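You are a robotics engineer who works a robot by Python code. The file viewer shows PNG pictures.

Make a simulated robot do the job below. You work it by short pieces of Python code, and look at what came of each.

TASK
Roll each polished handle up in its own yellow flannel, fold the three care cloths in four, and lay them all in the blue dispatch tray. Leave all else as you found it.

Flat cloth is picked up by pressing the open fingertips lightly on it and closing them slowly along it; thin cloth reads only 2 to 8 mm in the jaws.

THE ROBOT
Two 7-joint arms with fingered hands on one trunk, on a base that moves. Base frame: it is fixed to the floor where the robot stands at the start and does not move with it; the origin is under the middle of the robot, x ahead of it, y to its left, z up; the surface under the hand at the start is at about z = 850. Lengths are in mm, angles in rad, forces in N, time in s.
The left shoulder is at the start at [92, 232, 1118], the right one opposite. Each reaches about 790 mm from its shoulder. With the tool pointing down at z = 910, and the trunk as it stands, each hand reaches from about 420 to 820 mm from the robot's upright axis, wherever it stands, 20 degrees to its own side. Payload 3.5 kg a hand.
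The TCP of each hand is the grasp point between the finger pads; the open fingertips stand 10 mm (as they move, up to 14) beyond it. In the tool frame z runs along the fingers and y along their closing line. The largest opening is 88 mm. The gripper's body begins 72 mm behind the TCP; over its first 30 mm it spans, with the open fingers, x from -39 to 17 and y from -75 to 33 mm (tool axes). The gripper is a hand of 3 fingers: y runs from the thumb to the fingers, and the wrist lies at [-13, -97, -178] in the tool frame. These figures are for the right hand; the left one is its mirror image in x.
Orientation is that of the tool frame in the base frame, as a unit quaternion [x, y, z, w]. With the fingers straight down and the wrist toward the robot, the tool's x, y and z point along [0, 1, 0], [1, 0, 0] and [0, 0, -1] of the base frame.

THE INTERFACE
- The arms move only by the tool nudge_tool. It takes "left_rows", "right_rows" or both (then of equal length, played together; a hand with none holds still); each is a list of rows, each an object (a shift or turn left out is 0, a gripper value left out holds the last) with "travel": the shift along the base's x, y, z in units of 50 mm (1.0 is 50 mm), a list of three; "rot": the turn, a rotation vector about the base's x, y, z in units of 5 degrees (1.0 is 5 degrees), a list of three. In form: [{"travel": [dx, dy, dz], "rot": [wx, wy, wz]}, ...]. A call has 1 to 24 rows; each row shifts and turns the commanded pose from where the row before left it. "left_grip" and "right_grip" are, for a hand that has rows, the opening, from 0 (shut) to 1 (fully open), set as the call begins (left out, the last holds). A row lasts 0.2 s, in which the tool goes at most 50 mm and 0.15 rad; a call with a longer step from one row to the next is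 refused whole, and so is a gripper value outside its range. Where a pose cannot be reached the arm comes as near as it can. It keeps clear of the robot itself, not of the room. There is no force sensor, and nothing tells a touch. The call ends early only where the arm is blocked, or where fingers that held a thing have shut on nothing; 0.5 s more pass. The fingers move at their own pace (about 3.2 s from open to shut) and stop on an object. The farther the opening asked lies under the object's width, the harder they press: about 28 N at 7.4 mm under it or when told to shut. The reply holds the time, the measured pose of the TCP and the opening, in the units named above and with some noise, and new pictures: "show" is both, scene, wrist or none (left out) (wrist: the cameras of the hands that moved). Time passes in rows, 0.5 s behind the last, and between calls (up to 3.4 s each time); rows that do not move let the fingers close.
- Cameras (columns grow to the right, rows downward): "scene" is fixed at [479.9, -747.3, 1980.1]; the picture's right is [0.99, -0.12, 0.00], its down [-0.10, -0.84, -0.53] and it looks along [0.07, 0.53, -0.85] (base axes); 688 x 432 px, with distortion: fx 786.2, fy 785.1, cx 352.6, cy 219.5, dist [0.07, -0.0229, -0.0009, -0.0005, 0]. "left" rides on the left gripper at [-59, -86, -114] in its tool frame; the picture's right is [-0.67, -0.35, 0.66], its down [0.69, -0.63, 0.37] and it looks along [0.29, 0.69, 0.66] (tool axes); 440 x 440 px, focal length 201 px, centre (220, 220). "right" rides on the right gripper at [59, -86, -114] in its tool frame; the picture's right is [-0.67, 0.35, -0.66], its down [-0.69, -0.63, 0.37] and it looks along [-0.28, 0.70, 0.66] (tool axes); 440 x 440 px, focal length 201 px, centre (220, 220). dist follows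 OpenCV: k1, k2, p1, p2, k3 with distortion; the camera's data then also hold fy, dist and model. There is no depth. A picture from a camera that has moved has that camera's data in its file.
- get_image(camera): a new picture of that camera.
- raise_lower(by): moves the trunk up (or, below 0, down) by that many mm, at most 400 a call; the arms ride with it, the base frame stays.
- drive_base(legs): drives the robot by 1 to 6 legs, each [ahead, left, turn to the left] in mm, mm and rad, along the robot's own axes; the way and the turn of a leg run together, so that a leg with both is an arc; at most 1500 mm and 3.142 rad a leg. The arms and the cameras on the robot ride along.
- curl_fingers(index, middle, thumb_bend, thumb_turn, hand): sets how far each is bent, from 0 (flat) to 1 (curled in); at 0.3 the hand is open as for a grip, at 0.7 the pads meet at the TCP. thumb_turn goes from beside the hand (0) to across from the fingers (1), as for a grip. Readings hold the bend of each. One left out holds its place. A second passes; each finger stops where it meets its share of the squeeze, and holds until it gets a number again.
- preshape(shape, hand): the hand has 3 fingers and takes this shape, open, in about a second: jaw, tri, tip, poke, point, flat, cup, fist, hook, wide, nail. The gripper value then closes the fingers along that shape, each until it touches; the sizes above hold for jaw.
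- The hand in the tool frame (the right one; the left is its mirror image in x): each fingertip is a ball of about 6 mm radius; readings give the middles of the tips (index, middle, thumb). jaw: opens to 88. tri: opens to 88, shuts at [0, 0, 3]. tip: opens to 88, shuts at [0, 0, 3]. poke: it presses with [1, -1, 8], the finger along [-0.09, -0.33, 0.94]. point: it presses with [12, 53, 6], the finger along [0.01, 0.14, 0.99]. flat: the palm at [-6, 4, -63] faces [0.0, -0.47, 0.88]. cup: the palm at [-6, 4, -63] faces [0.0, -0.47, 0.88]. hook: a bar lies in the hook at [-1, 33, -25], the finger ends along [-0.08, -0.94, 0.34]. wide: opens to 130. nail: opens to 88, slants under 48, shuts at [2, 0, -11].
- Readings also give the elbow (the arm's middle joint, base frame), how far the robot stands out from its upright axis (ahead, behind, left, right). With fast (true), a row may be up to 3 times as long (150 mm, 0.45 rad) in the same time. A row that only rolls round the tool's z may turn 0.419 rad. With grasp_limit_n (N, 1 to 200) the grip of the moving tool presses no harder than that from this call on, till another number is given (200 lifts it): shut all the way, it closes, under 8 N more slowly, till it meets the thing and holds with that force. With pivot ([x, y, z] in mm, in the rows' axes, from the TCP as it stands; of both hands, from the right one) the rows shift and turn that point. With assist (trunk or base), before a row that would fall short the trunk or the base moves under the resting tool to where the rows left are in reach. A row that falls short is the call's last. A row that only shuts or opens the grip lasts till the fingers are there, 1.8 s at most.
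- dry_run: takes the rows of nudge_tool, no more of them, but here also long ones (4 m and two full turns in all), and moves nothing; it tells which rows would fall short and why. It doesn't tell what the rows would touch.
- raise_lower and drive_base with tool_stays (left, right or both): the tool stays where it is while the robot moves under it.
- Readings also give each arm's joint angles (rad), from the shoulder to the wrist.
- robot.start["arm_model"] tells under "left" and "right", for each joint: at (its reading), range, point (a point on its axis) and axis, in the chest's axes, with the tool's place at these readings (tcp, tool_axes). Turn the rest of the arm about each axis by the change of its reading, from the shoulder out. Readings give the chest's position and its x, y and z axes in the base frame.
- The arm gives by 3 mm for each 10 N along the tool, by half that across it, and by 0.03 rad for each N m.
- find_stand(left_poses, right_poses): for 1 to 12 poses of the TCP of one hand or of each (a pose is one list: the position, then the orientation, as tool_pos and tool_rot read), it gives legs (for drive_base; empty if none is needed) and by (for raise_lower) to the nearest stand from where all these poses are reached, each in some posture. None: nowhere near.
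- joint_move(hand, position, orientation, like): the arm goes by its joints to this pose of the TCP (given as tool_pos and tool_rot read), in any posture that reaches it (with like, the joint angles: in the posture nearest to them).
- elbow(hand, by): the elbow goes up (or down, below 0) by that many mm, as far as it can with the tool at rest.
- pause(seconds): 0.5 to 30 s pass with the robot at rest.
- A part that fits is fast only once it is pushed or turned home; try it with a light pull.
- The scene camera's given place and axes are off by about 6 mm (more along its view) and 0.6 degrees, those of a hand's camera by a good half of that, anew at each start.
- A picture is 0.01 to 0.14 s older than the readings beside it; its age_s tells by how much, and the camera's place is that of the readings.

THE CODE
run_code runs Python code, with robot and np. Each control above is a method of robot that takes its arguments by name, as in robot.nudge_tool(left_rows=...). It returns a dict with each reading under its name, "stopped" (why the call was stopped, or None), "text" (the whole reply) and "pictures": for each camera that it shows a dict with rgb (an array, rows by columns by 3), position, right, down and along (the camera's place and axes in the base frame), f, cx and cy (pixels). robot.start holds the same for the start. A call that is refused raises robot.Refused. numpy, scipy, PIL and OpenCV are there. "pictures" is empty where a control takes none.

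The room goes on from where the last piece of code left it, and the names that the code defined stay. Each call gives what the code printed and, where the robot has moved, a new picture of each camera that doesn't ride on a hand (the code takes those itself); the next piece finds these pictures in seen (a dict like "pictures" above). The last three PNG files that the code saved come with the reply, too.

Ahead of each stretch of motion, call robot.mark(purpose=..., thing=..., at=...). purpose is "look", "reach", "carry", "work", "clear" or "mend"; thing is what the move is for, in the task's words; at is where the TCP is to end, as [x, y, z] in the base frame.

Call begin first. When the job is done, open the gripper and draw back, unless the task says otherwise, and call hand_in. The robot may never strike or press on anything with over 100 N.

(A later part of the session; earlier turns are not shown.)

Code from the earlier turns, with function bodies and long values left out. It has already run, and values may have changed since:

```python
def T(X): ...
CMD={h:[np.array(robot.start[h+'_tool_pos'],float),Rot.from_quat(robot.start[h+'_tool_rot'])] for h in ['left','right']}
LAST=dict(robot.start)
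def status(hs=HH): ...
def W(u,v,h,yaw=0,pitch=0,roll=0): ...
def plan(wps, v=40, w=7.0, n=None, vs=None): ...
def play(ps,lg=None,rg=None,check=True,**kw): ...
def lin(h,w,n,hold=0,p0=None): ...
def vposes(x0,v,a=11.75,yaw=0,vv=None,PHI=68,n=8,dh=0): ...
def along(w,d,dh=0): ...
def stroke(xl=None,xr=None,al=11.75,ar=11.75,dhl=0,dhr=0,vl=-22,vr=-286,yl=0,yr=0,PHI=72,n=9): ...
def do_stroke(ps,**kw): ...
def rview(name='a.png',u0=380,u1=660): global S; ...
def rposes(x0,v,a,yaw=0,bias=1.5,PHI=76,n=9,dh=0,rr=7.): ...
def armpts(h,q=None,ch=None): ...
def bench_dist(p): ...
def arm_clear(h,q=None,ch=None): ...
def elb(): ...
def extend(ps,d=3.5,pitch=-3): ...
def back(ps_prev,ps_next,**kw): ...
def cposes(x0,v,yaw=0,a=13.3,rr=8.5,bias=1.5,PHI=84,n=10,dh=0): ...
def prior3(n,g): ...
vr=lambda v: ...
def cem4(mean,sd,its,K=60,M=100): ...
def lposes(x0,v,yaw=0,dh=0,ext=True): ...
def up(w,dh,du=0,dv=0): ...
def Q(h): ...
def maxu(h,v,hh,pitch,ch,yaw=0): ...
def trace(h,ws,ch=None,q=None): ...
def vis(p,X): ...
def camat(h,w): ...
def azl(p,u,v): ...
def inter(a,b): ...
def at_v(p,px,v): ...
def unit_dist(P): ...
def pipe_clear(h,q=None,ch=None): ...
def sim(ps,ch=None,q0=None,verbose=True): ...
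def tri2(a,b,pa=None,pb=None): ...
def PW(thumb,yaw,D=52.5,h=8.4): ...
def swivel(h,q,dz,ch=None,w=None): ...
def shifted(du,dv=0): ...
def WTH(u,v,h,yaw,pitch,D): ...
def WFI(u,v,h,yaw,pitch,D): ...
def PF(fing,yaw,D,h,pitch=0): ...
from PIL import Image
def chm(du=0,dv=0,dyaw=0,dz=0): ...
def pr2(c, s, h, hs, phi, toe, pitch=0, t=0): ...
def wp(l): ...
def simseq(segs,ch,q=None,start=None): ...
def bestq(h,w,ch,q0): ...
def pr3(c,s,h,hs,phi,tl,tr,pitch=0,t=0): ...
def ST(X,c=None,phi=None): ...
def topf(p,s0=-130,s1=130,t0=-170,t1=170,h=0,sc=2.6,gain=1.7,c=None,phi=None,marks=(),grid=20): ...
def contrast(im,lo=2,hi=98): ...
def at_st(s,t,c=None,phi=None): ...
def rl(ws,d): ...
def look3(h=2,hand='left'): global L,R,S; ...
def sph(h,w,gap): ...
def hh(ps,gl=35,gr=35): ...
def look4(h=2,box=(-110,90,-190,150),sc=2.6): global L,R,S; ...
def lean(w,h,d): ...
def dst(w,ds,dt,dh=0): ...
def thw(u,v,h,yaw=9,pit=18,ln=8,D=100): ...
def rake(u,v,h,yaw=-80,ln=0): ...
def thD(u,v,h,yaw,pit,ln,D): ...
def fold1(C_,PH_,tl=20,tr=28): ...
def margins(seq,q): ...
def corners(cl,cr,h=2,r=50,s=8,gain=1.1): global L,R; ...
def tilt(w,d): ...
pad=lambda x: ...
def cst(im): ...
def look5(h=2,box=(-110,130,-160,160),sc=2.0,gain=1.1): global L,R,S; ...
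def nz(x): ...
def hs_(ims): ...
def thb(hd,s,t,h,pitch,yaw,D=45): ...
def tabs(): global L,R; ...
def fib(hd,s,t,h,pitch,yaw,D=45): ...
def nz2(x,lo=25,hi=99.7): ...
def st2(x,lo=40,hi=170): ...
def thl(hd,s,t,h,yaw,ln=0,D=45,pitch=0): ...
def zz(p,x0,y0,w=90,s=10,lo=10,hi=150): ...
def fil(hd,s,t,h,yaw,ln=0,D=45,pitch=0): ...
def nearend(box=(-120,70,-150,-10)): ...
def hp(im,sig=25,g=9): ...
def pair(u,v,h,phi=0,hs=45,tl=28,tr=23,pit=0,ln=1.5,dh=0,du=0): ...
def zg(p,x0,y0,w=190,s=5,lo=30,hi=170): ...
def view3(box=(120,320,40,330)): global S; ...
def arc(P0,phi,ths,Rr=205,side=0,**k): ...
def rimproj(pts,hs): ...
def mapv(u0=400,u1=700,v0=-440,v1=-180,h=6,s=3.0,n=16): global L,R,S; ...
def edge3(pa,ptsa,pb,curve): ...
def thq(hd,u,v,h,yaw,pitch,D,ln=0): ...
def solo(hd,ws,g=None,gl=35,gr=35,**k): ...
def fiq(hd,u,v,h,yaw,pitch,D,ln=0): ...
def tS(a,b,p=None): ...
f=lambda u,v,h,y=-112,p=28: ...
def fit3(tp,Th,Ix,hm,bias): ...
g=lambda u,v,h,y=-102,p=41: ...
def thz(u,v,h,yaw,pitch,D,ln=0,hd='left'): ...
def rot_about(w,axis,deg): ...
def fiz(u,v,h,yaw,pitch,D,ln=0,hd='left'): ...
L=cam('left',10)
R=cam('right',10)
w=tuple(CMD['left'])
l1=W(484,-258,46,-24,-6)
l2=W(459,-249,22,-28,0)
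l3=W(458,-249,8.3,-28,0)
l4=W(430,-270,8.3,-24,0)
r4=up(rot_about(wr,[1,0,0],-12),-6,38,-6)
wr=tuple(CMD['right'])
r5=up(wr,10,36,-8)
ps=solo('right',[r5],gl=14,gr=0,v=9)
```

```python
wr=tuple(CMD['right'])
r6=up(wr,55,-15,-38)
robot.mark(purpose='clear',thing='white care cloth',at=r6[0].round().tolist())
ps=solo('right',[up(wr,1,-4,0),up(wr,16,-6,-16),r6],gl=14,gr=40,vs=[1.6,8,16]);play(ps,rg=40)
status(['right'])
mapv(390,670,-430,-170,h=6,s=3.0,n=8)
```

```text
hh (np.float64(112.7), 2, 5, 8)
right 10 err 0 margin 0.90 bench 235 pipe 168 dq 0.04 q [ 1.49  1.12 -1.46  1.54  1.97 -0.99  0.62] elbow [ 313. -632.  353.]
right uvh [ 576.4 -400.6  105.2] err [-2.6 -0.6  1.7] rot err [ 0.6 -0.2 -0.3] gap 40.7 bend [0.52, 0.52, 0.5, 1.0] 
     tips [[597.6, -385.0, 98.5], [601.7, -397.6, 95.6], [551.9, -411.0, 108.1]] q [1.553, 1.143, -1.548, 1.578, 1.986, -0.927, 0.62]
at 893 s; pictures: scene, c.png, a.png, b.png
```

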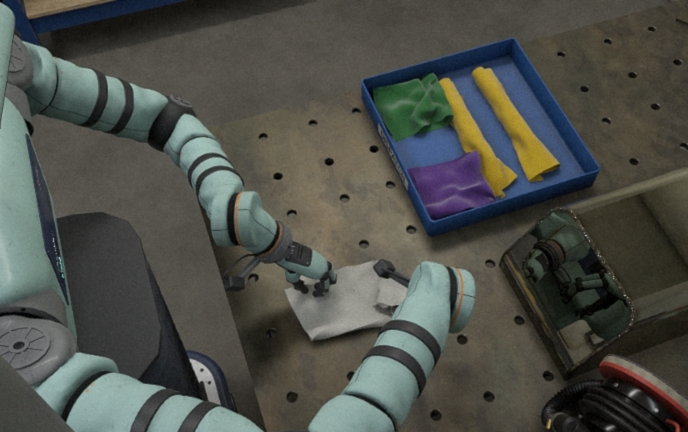

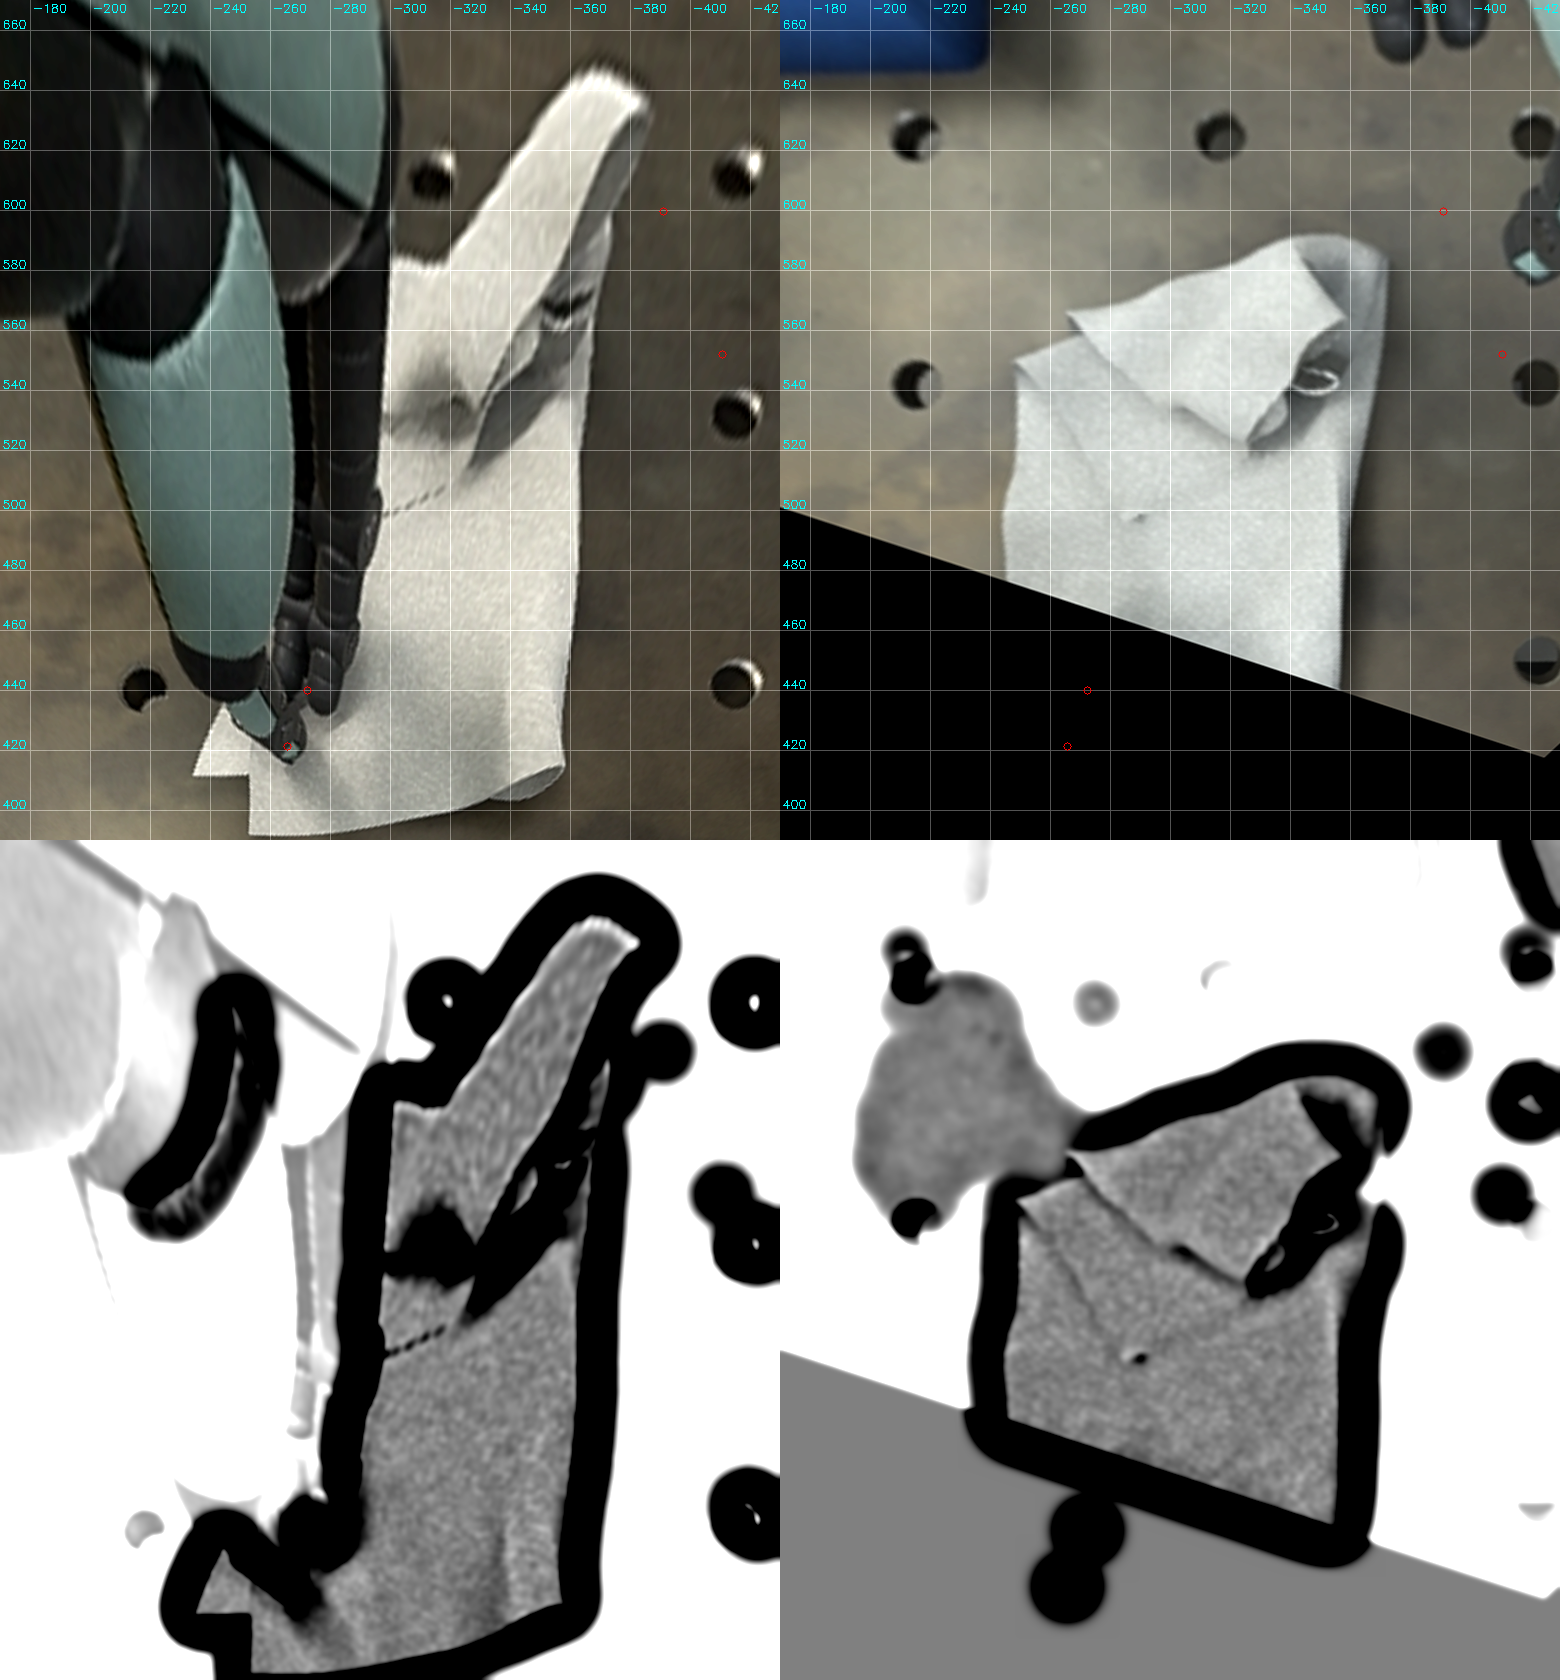

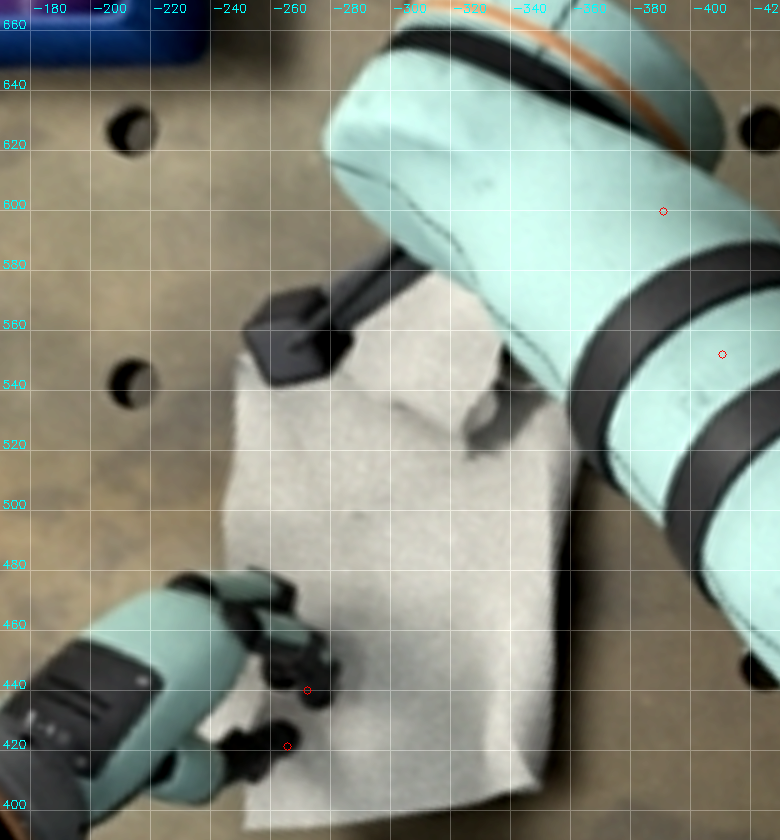

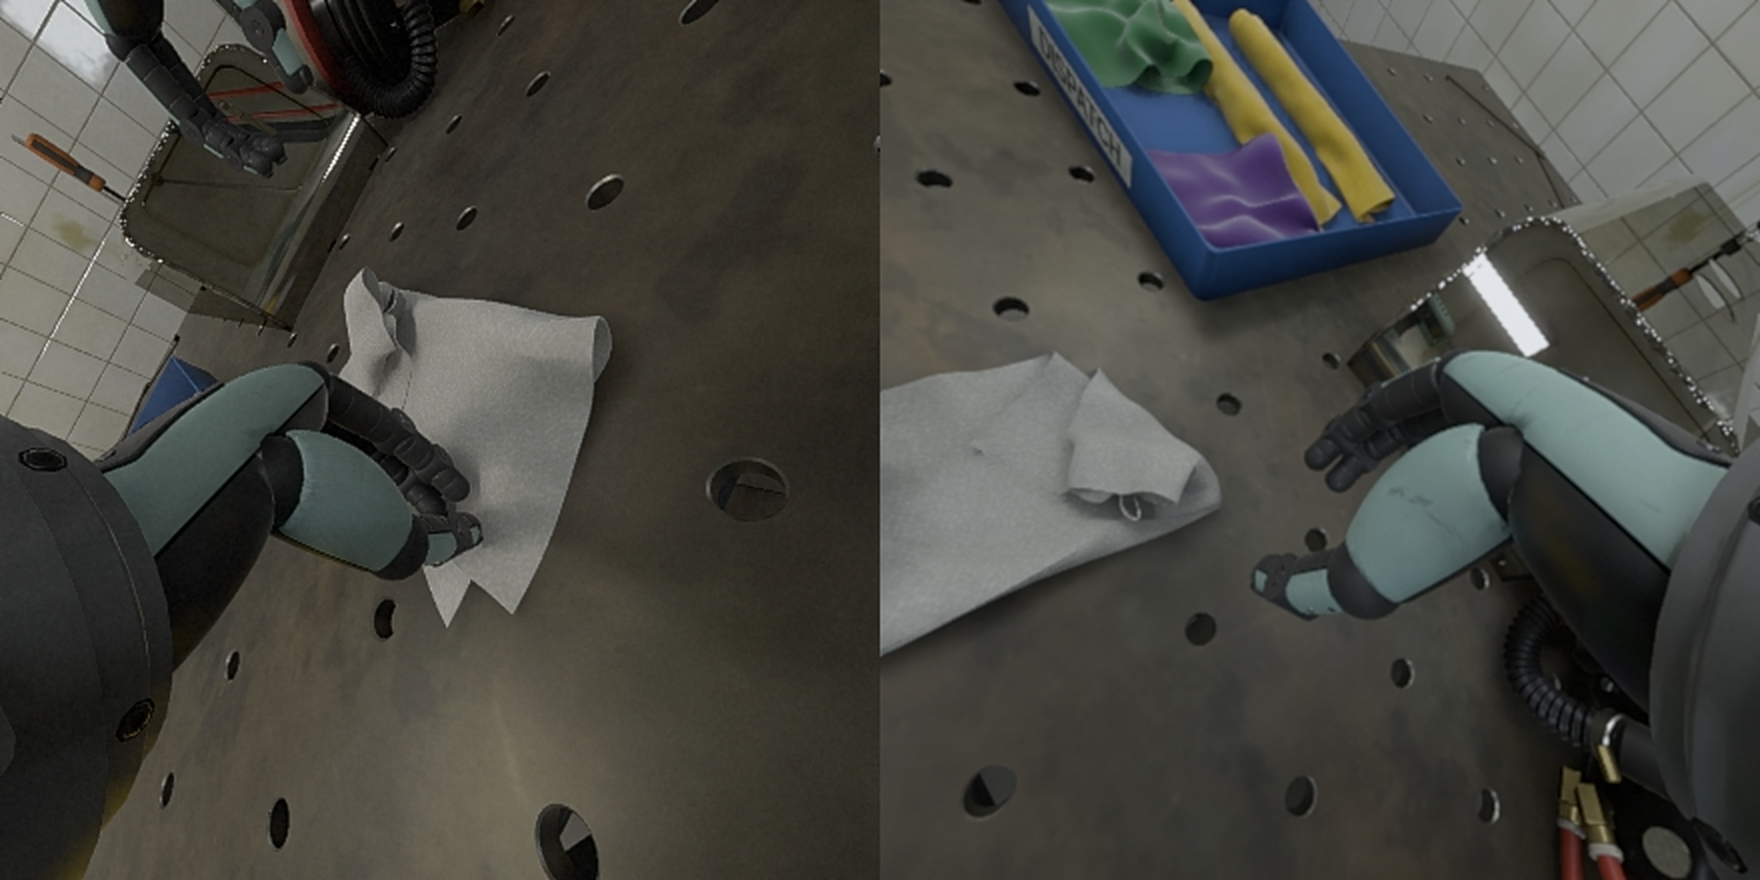

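```python
Image.fromarray(hs_([zg(L,160,120,90,10,20,170),zg(R,80,190,100,9,20,170)])).save('a.png')
status(['left'])
def thr(u,v,h,yaw,pitch,D,ln=0): return up(thz(u,v,h,yaw,pitch,D,ln,'right'),-1.8,2.2,0)
for y,p in [(25,32),(35,32),(45,30)]:
    ps=solo('right',[thr(503,-352,45,y,p-8,85),thr(506,-346,10.5,y,p,85),thr(560,-324,10.5,y,p,85),thr(615,-302,10.5,y-10,p,85)],gl=14,gr=72,vs=[20,12,12,12])
```

```text
left uvh [ 430.2 -270.1   10.1] err [ 0.2 -0.1  1.8] rot err [ 0.2 -0.1 -0.1] gap 9.4 bend [0.68, 0.67, 0.66, 1.0] 
     tips [[436.2, -278.6, 6.7], [443.7, -266.5, 7.7], [421.3, -265.9, 8.3]] q [0.852, 0.243, -1.002, 1.883, 0.866, -1.895, 1.539]
hh (np.float64(-12.5), 15, 6, 0)
right 19 err 0 margin 0.44 bench 133 pipe 138 dq 0.41 q [ 1.03  0.73 -1.18  1.57  0.14 -0.88  1.68] elbow [ 317. -576.  198.]
hh (np.float64(1.4), 16, 6, 0)
right 19 err 0 margin 0.49 bench 133 pipe 131 dq 0.37 q [ 0.98  0.74 -1.09  1.54  0.17 -0.61  1.39] elbow [ 307. -584.  190.]
hh (np.float64(18.4), 18, 6, 0)
right 20 err 0 margin 0.56 bench 138 pipe 131 dq 0.27 q [ 1.    0.76 -1.08  1.47  0.48 -0.39  0.94] elbow [ 310. -587.  197.]
at 893 s; pictures: a.png
```

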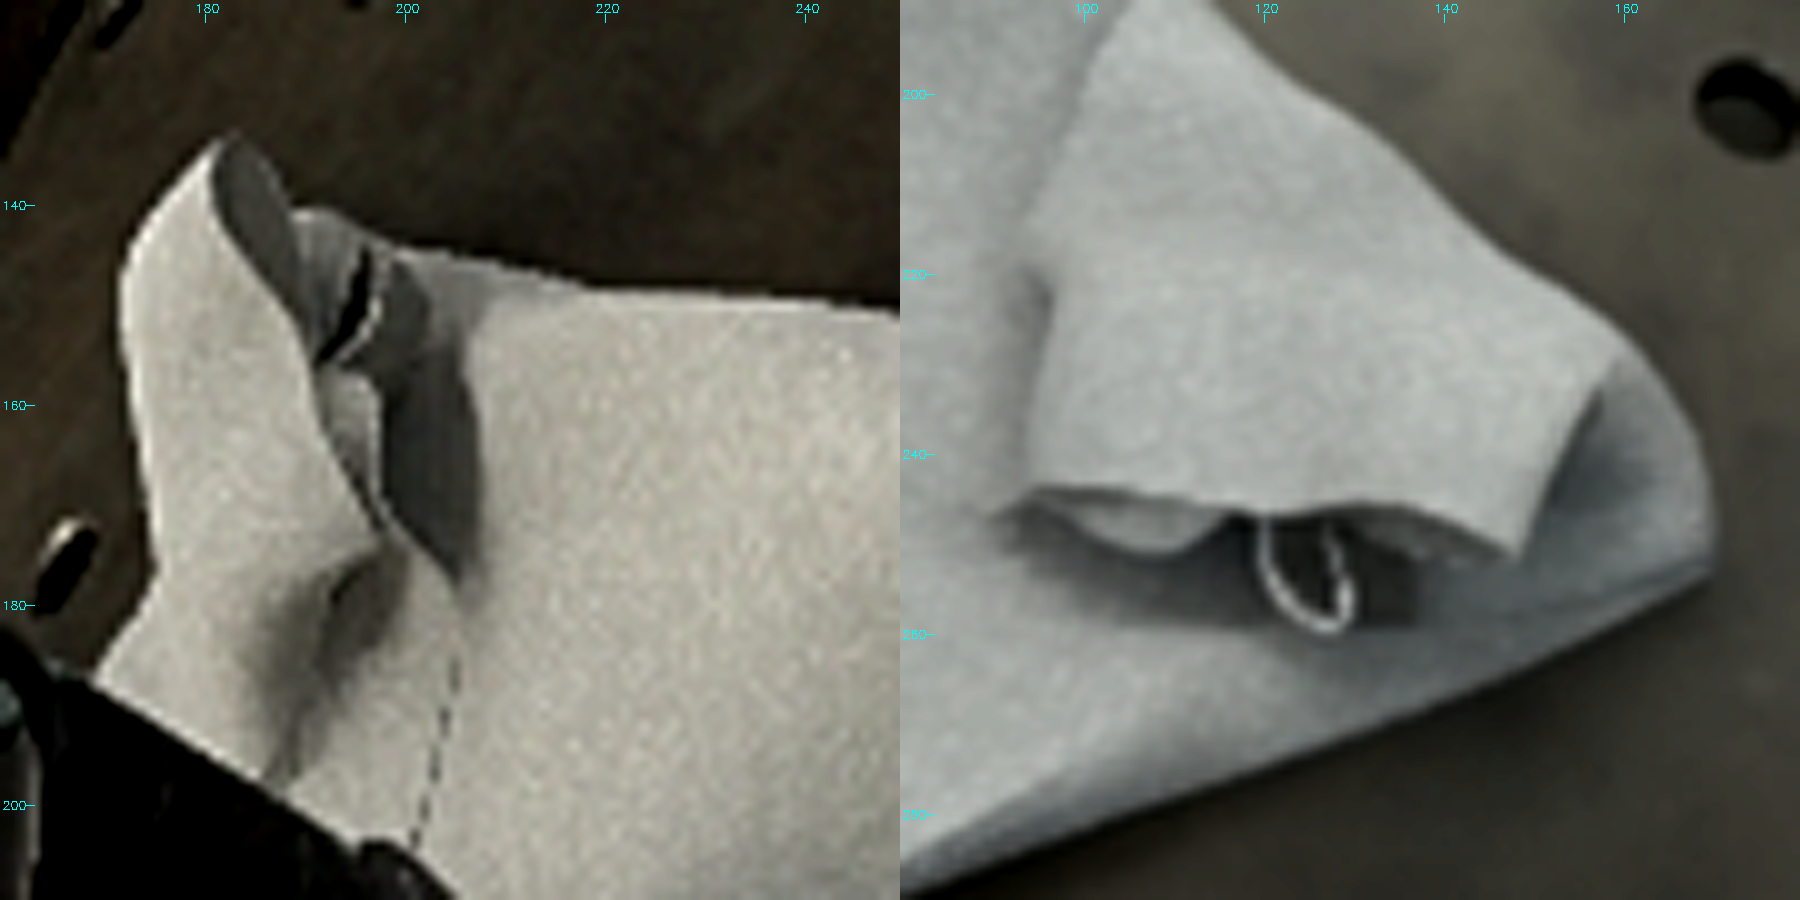

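```python
D=70
s0=thr(512,-368,52,42,24,D);s1=thr(510,-350,13,46,33,D);s2=thr(535,-336,11.5,46,33,D);s3=thr(575,-322,11,46,33,D)
robot.mark(purpose='mend',thing='white care cloth',at=s3[0].round().tolist())
ps=solo('right',[s0,s1,s2,s3],gl=10,gr=57,vs=[22,14,10,10],w=7.5);play(ps,rg=57)
status(['right'])
mapv(390,670,-430,-170,h=6,s=3.0,n=8)
```

```text
hh (np.float64(46.4), 16, 6, 0)
right 17 err 0 margin 0.54 bench 127 pipe 121 dq 0.33 q [ 0.98  0.94 -1.19  1.61  0.36 -0.11  0.92] elbow [ 288. -630.  219.]
right uvh [ 593.8 -302.5   32.6] err [-2.7 -0.5  2. ] rot err [0.2 0.5 0.1] gap 54.6 bend [0.44, 0.45, 0.46, 0.99] 
     tips [[611.4, -277.9, 48.4], [621.1, -288.0, 48.7], [574.0, -322.0, 11.6]] q [0.984, 0.96, -1.194, 1.648, 0.38, -0.127, 0.932]
at 897 s; pictures: scene, c.png, a.png, b.png
```

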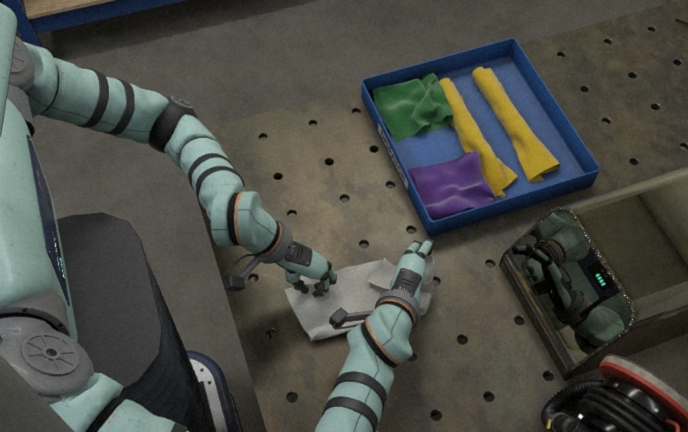

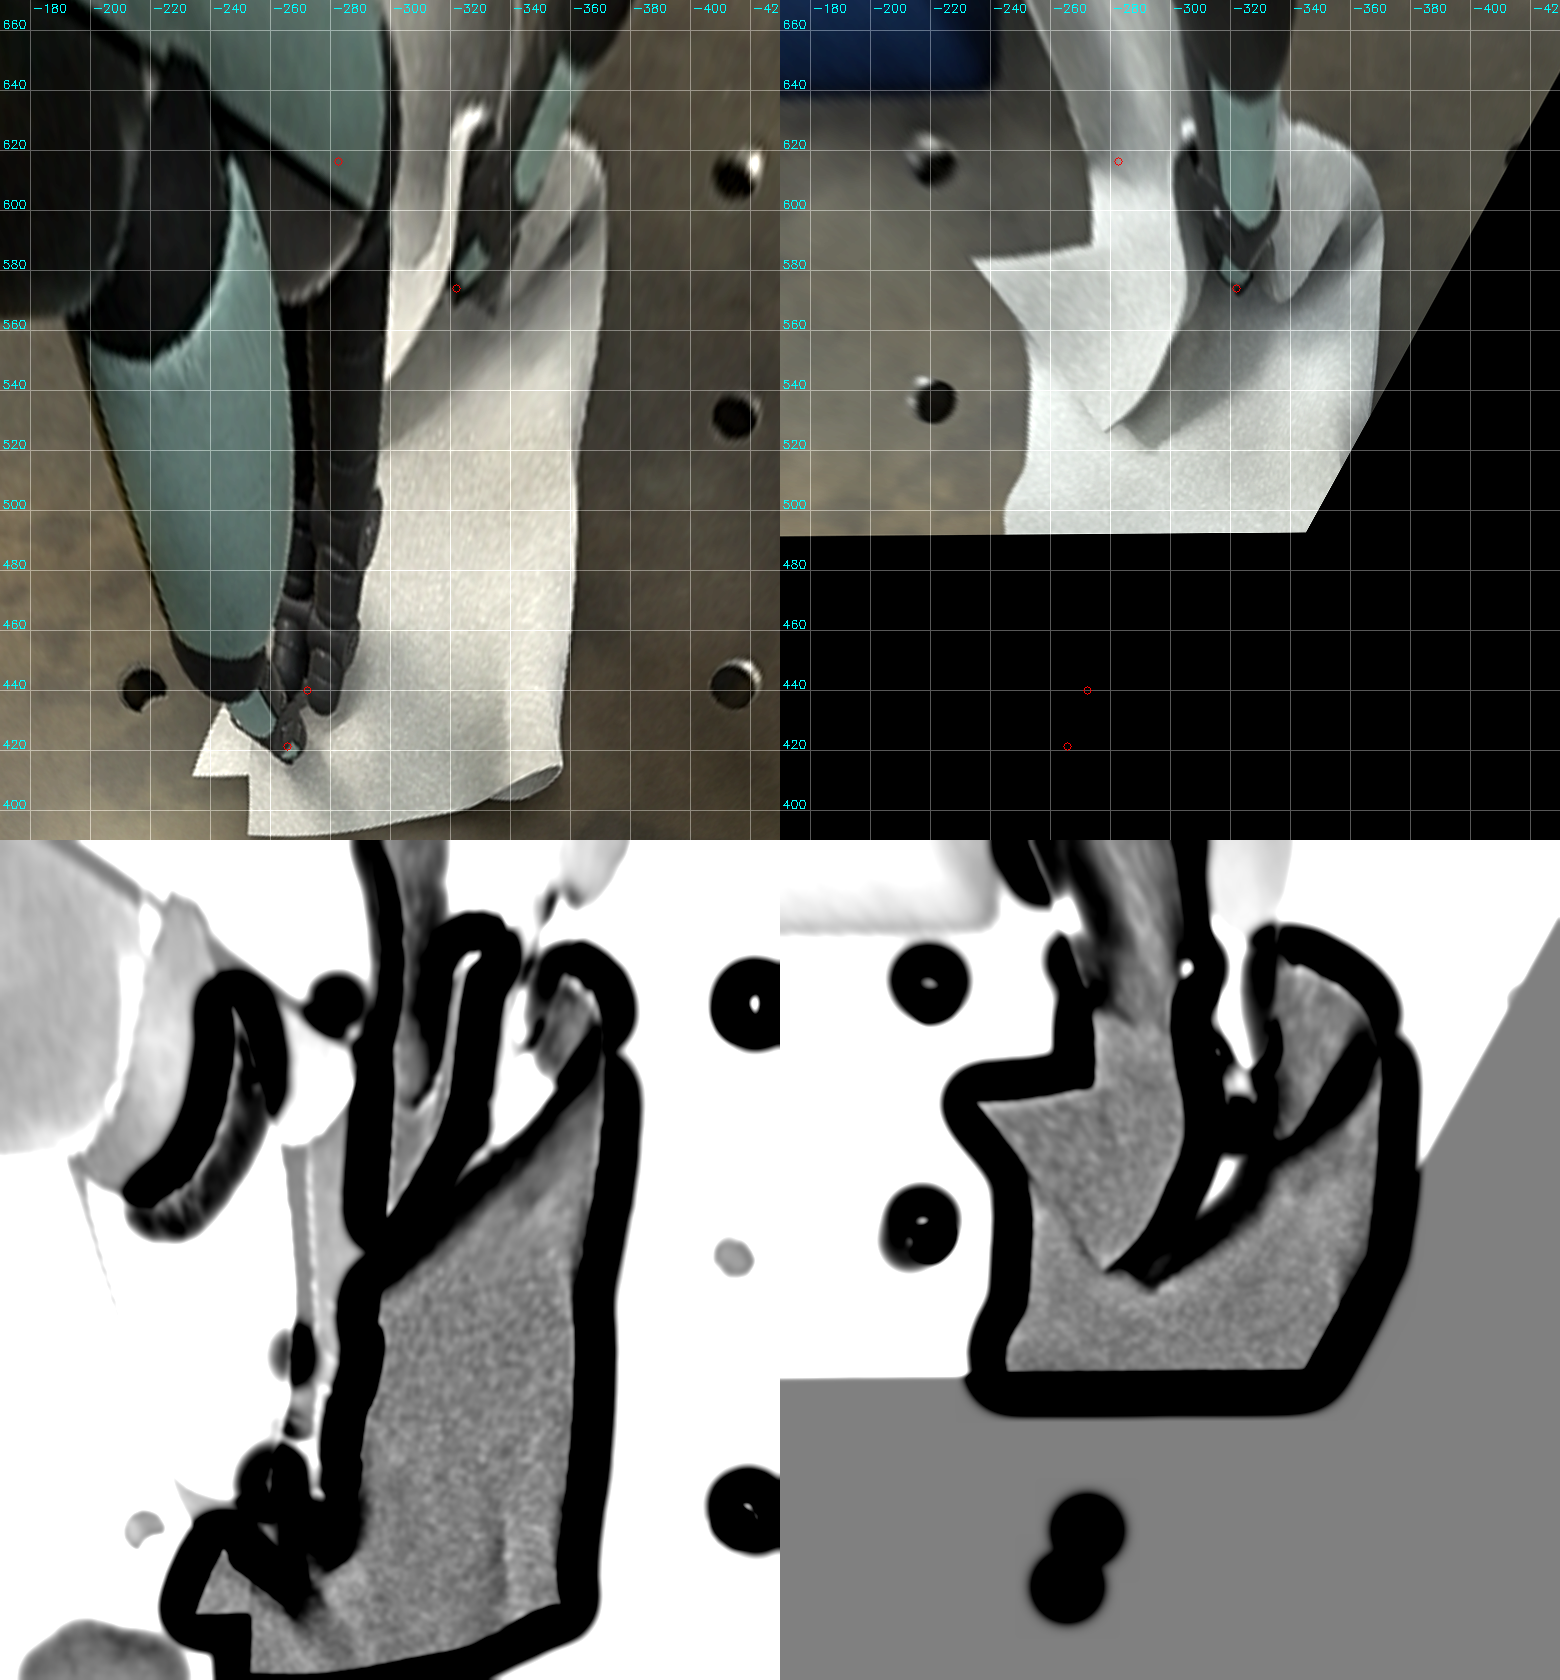

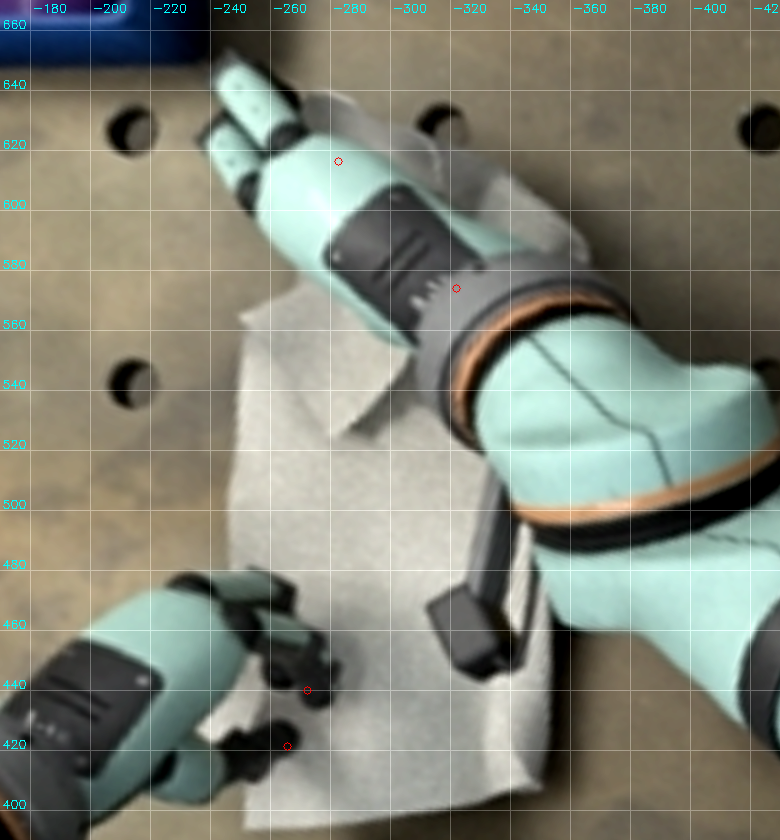

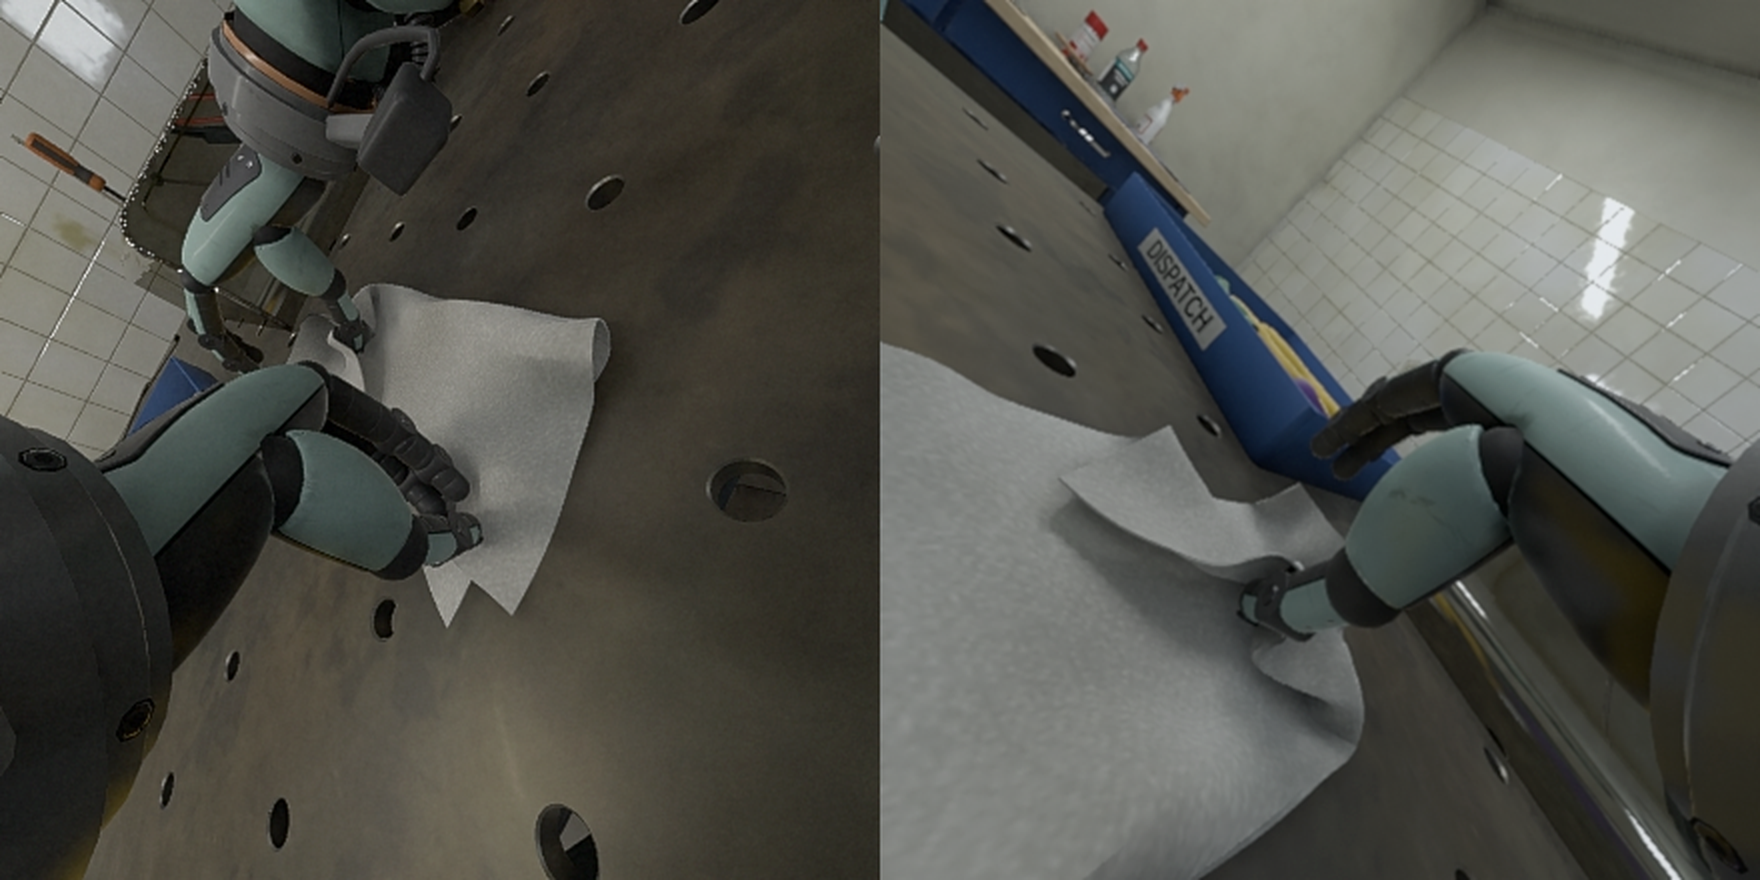

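```python
s4=thr(596,-310,11,46,35,D);s5=thr(618,-304,12,44,37,D)
robot.mark(purpose='mend',thing='white care cloth',at=s5[0].round().tolist())
ps=solo('right',[s4,s5],gl=10,gr=57,vs=[9,9],w=7.5)
print([T(s5[0]+s5[1].apply(t)).round() for t in LAST['right_fingertips']])
play(ps)
status(['right'])
mapv(390,670,-430,-170,h=6,s=3.0,n=8)
```

```text
hh (np.float64(33.6), 6, 5, 0)
right 7 err 0 margin 0.92 bench 117 pipe 172 dq 0.05 q [ 0.99  0.81 -1.14  1.42  0.33 -0.04  0.89] elbow [ 305. -600.  200.]
[array([ 657., -263.,   51.]), array([ 666., -273.,   52.]), array([ 620., -304.,   10.])]
right uvh [ 636.5 -286.    35.6] err [-2.6 -0.3  2.1] rot err [0.2 0.  0.2] gap 54.6 bend [0.44, 0.45, 0.46, 0.99] 
     tips [[653.9, -262.8, 53.6], [663.2, -273.3, 53.9], [617.2, -303.8, 12.5]] q [0.986, 0.827, -1.127, 1.463, 0.339, -0.061, 0.89]
at 899 s; pictures: scene, c.png, a.png, b.png
```

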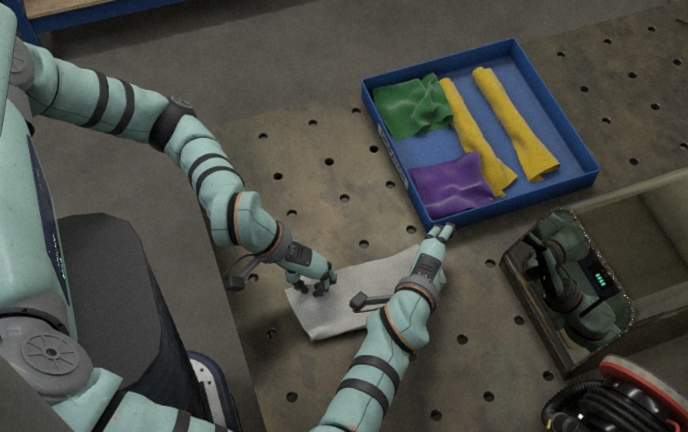

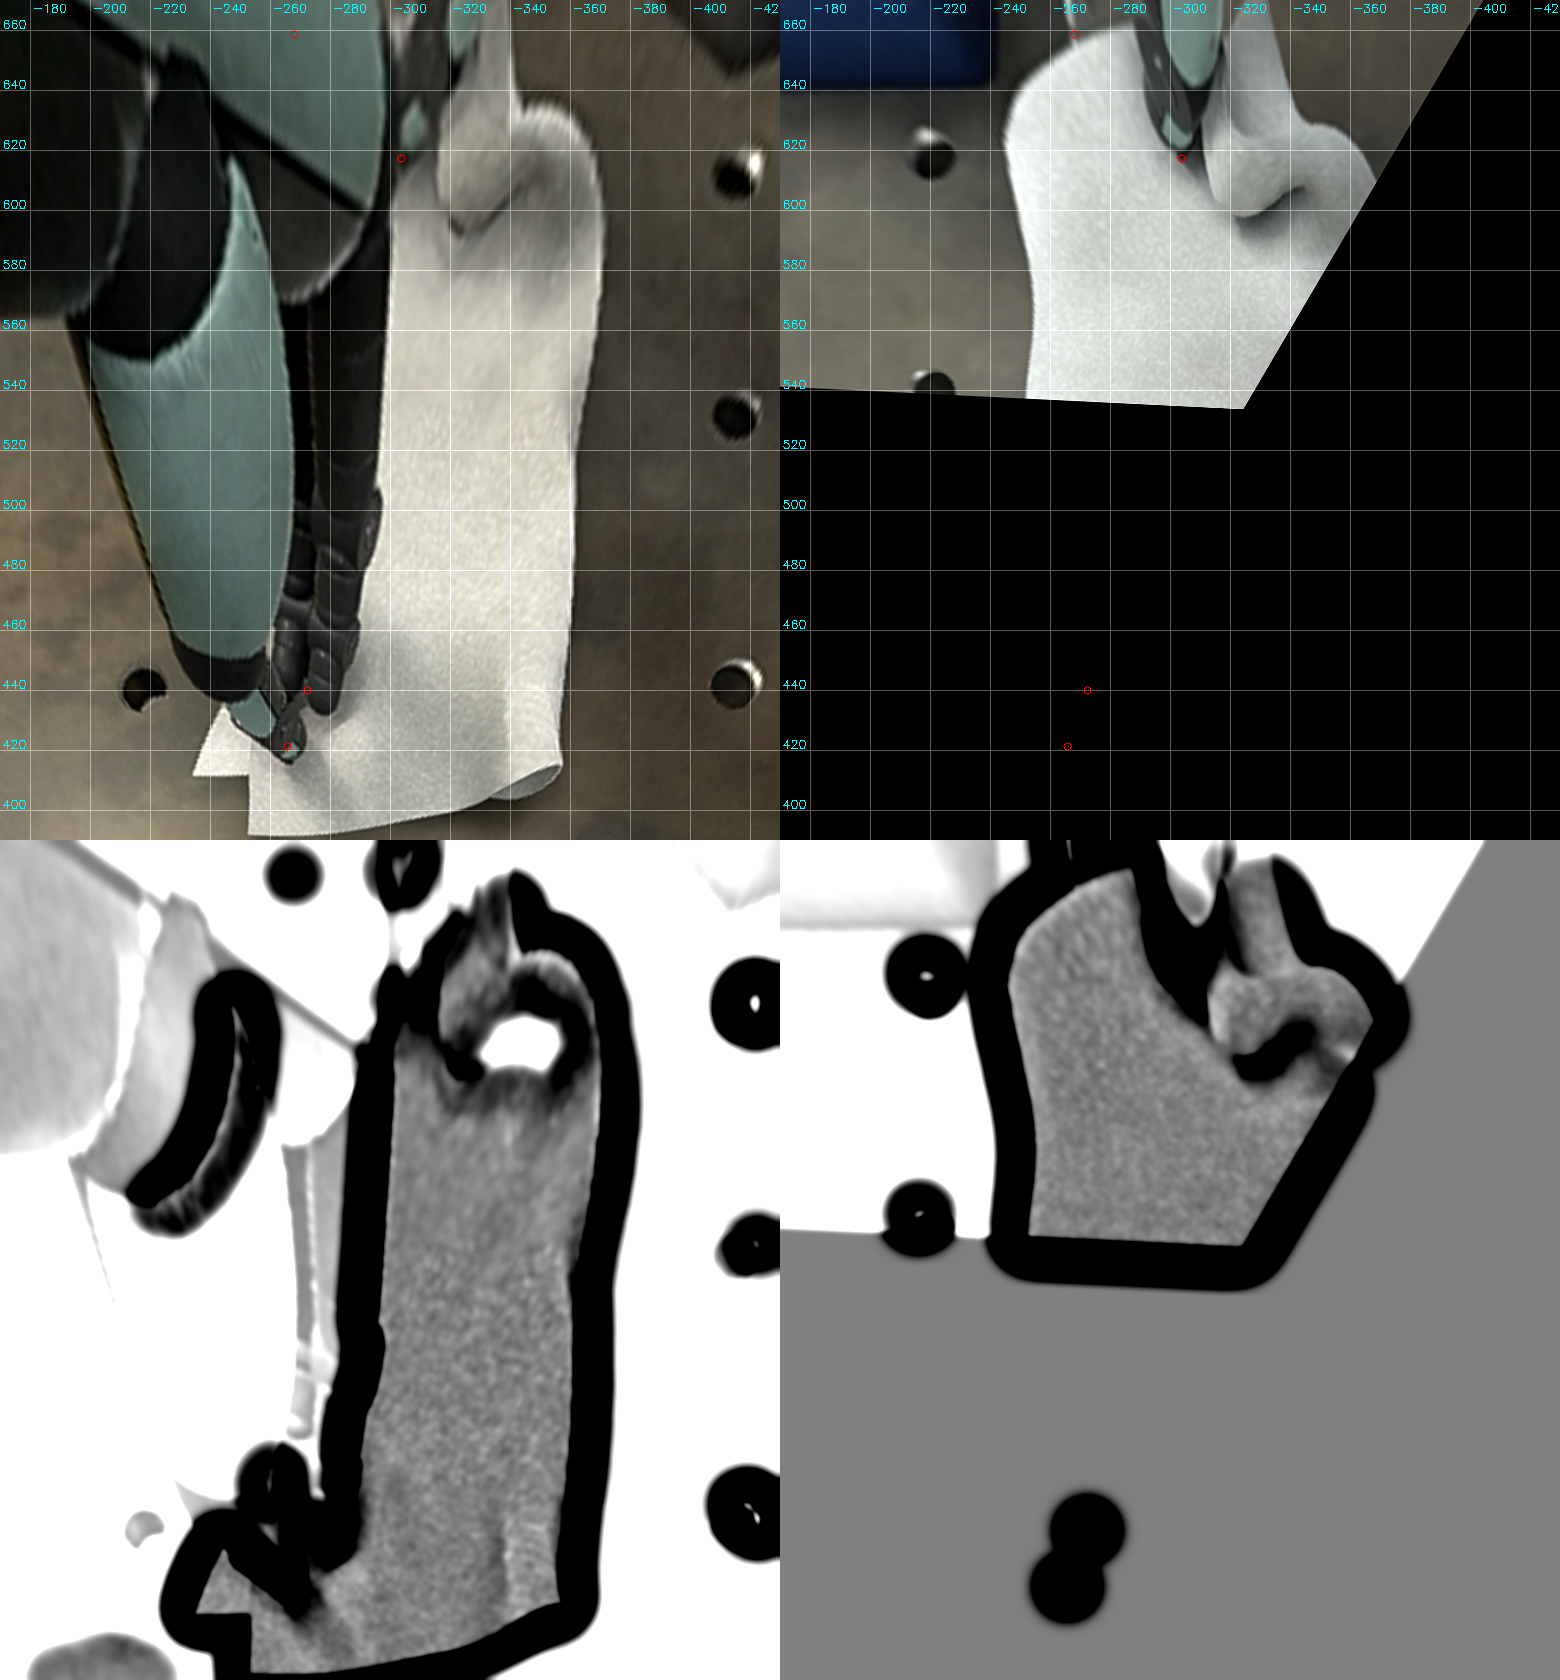

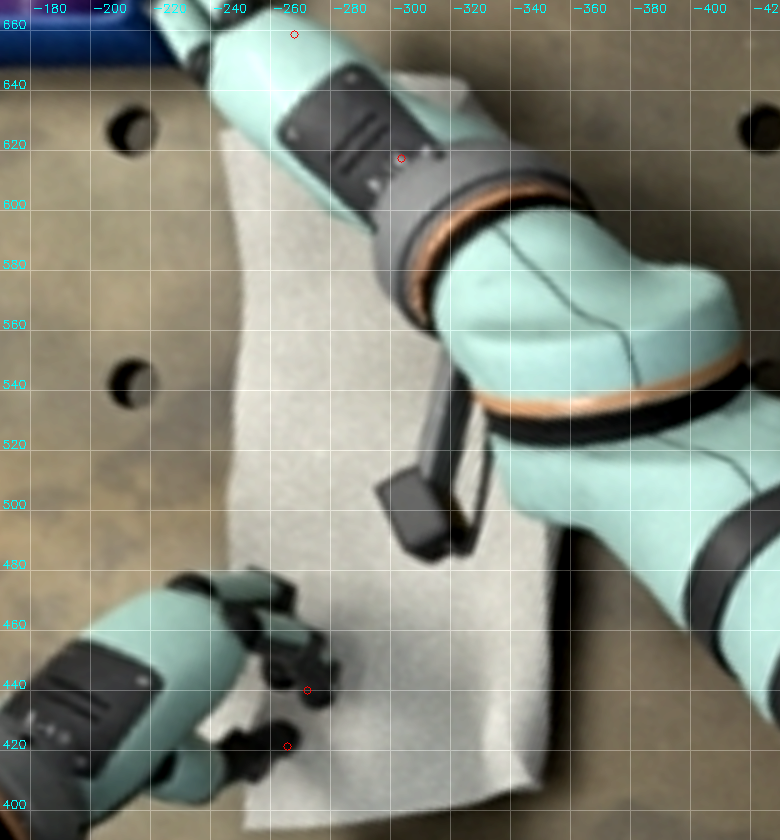

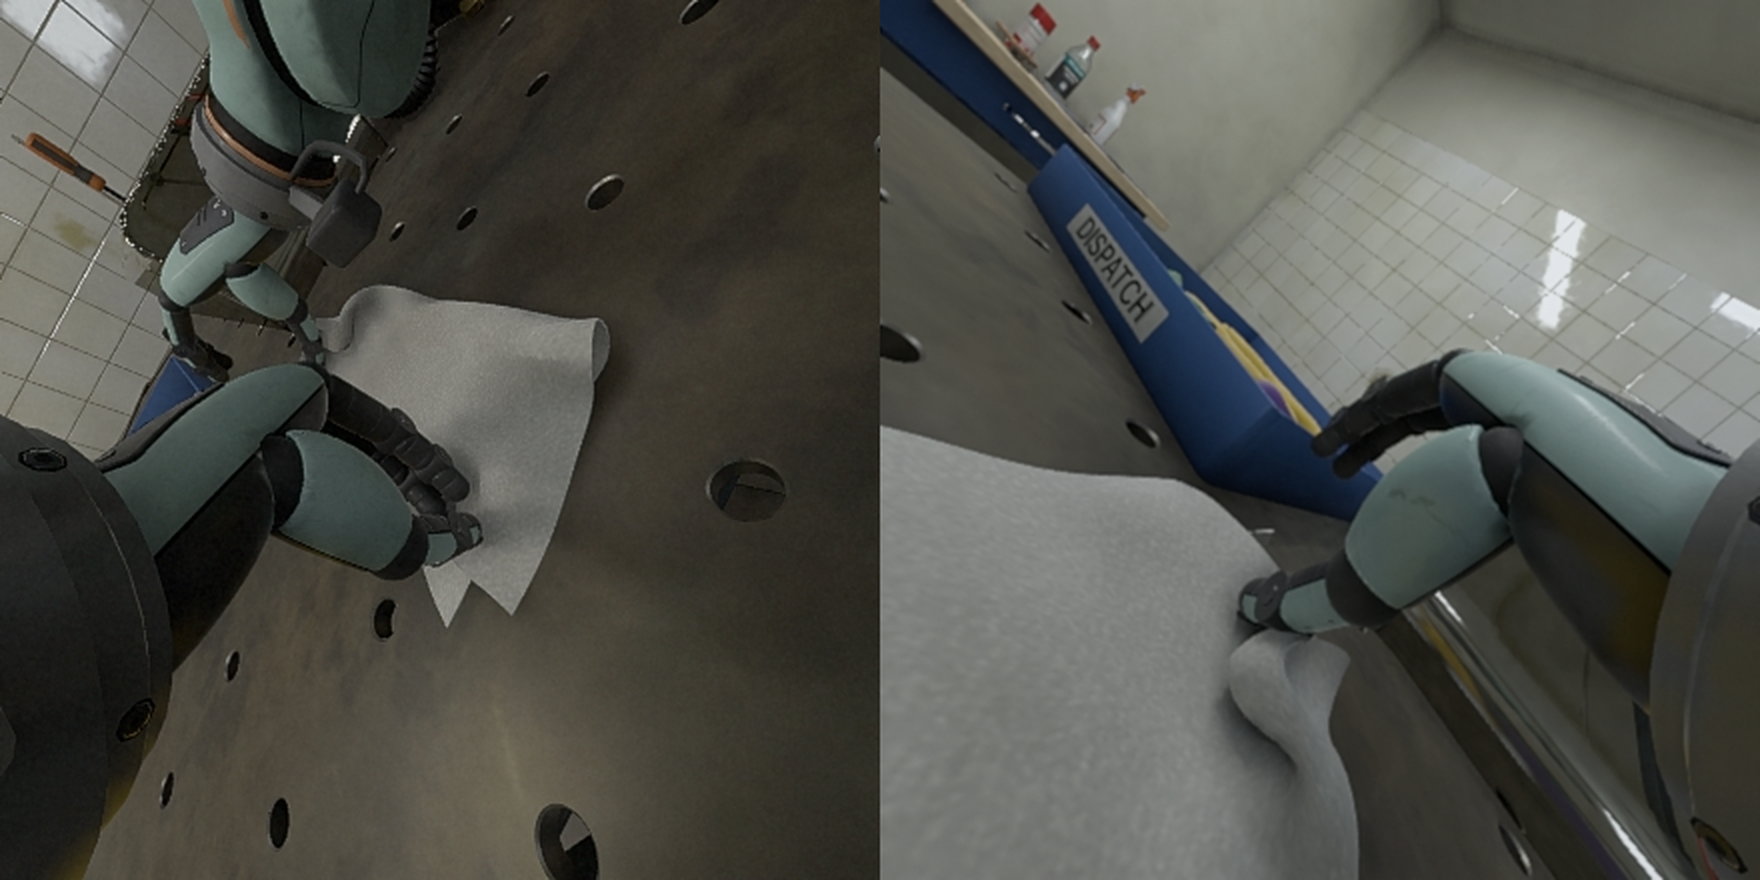

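```python
s6=thr(606,-300,30,44,33,D);s7=thr(580,-318,30,40,24,D)
robot.mark(purpose='mend',thing='white care cloth',at=s7[0].round().tolist())
ps=solo('right',[s6,s7],gl=10,gr=57,vs=[10,12],w=7.5)
play(ps)
status(['right'])
mapv(400,680,-430,-170,h=6,s=3.0,n=8)
```

```text
hh (np.float64(32.1), 2, 6, 0)
right 6 err 0 margin 0.86 bench 126 pipe 181 dq 0.09 q [ 1.18  0.95 -1.34  1.66  0.6  -0.37  1.04] elbow [ 315. -619.  259.]
right uvh [ 603.4 -298.5   47.4] err [-2.5 -0.3  2.4] rot err [ 0.3  0.3 -0. ] gap 54.6 bend [0.44, 0.45, 0.46, 0.99] 
     tips [[625.1, -274.5, 58.4], [633.6, -285.6, 58.8], [579.3, -317.7, 30.9]] q [1.175, 0.969, -1.328, 1.689, 0.606, -0.393, 1.047]
at 901 s; pictures: scene, c.png, a.png, b.png
```

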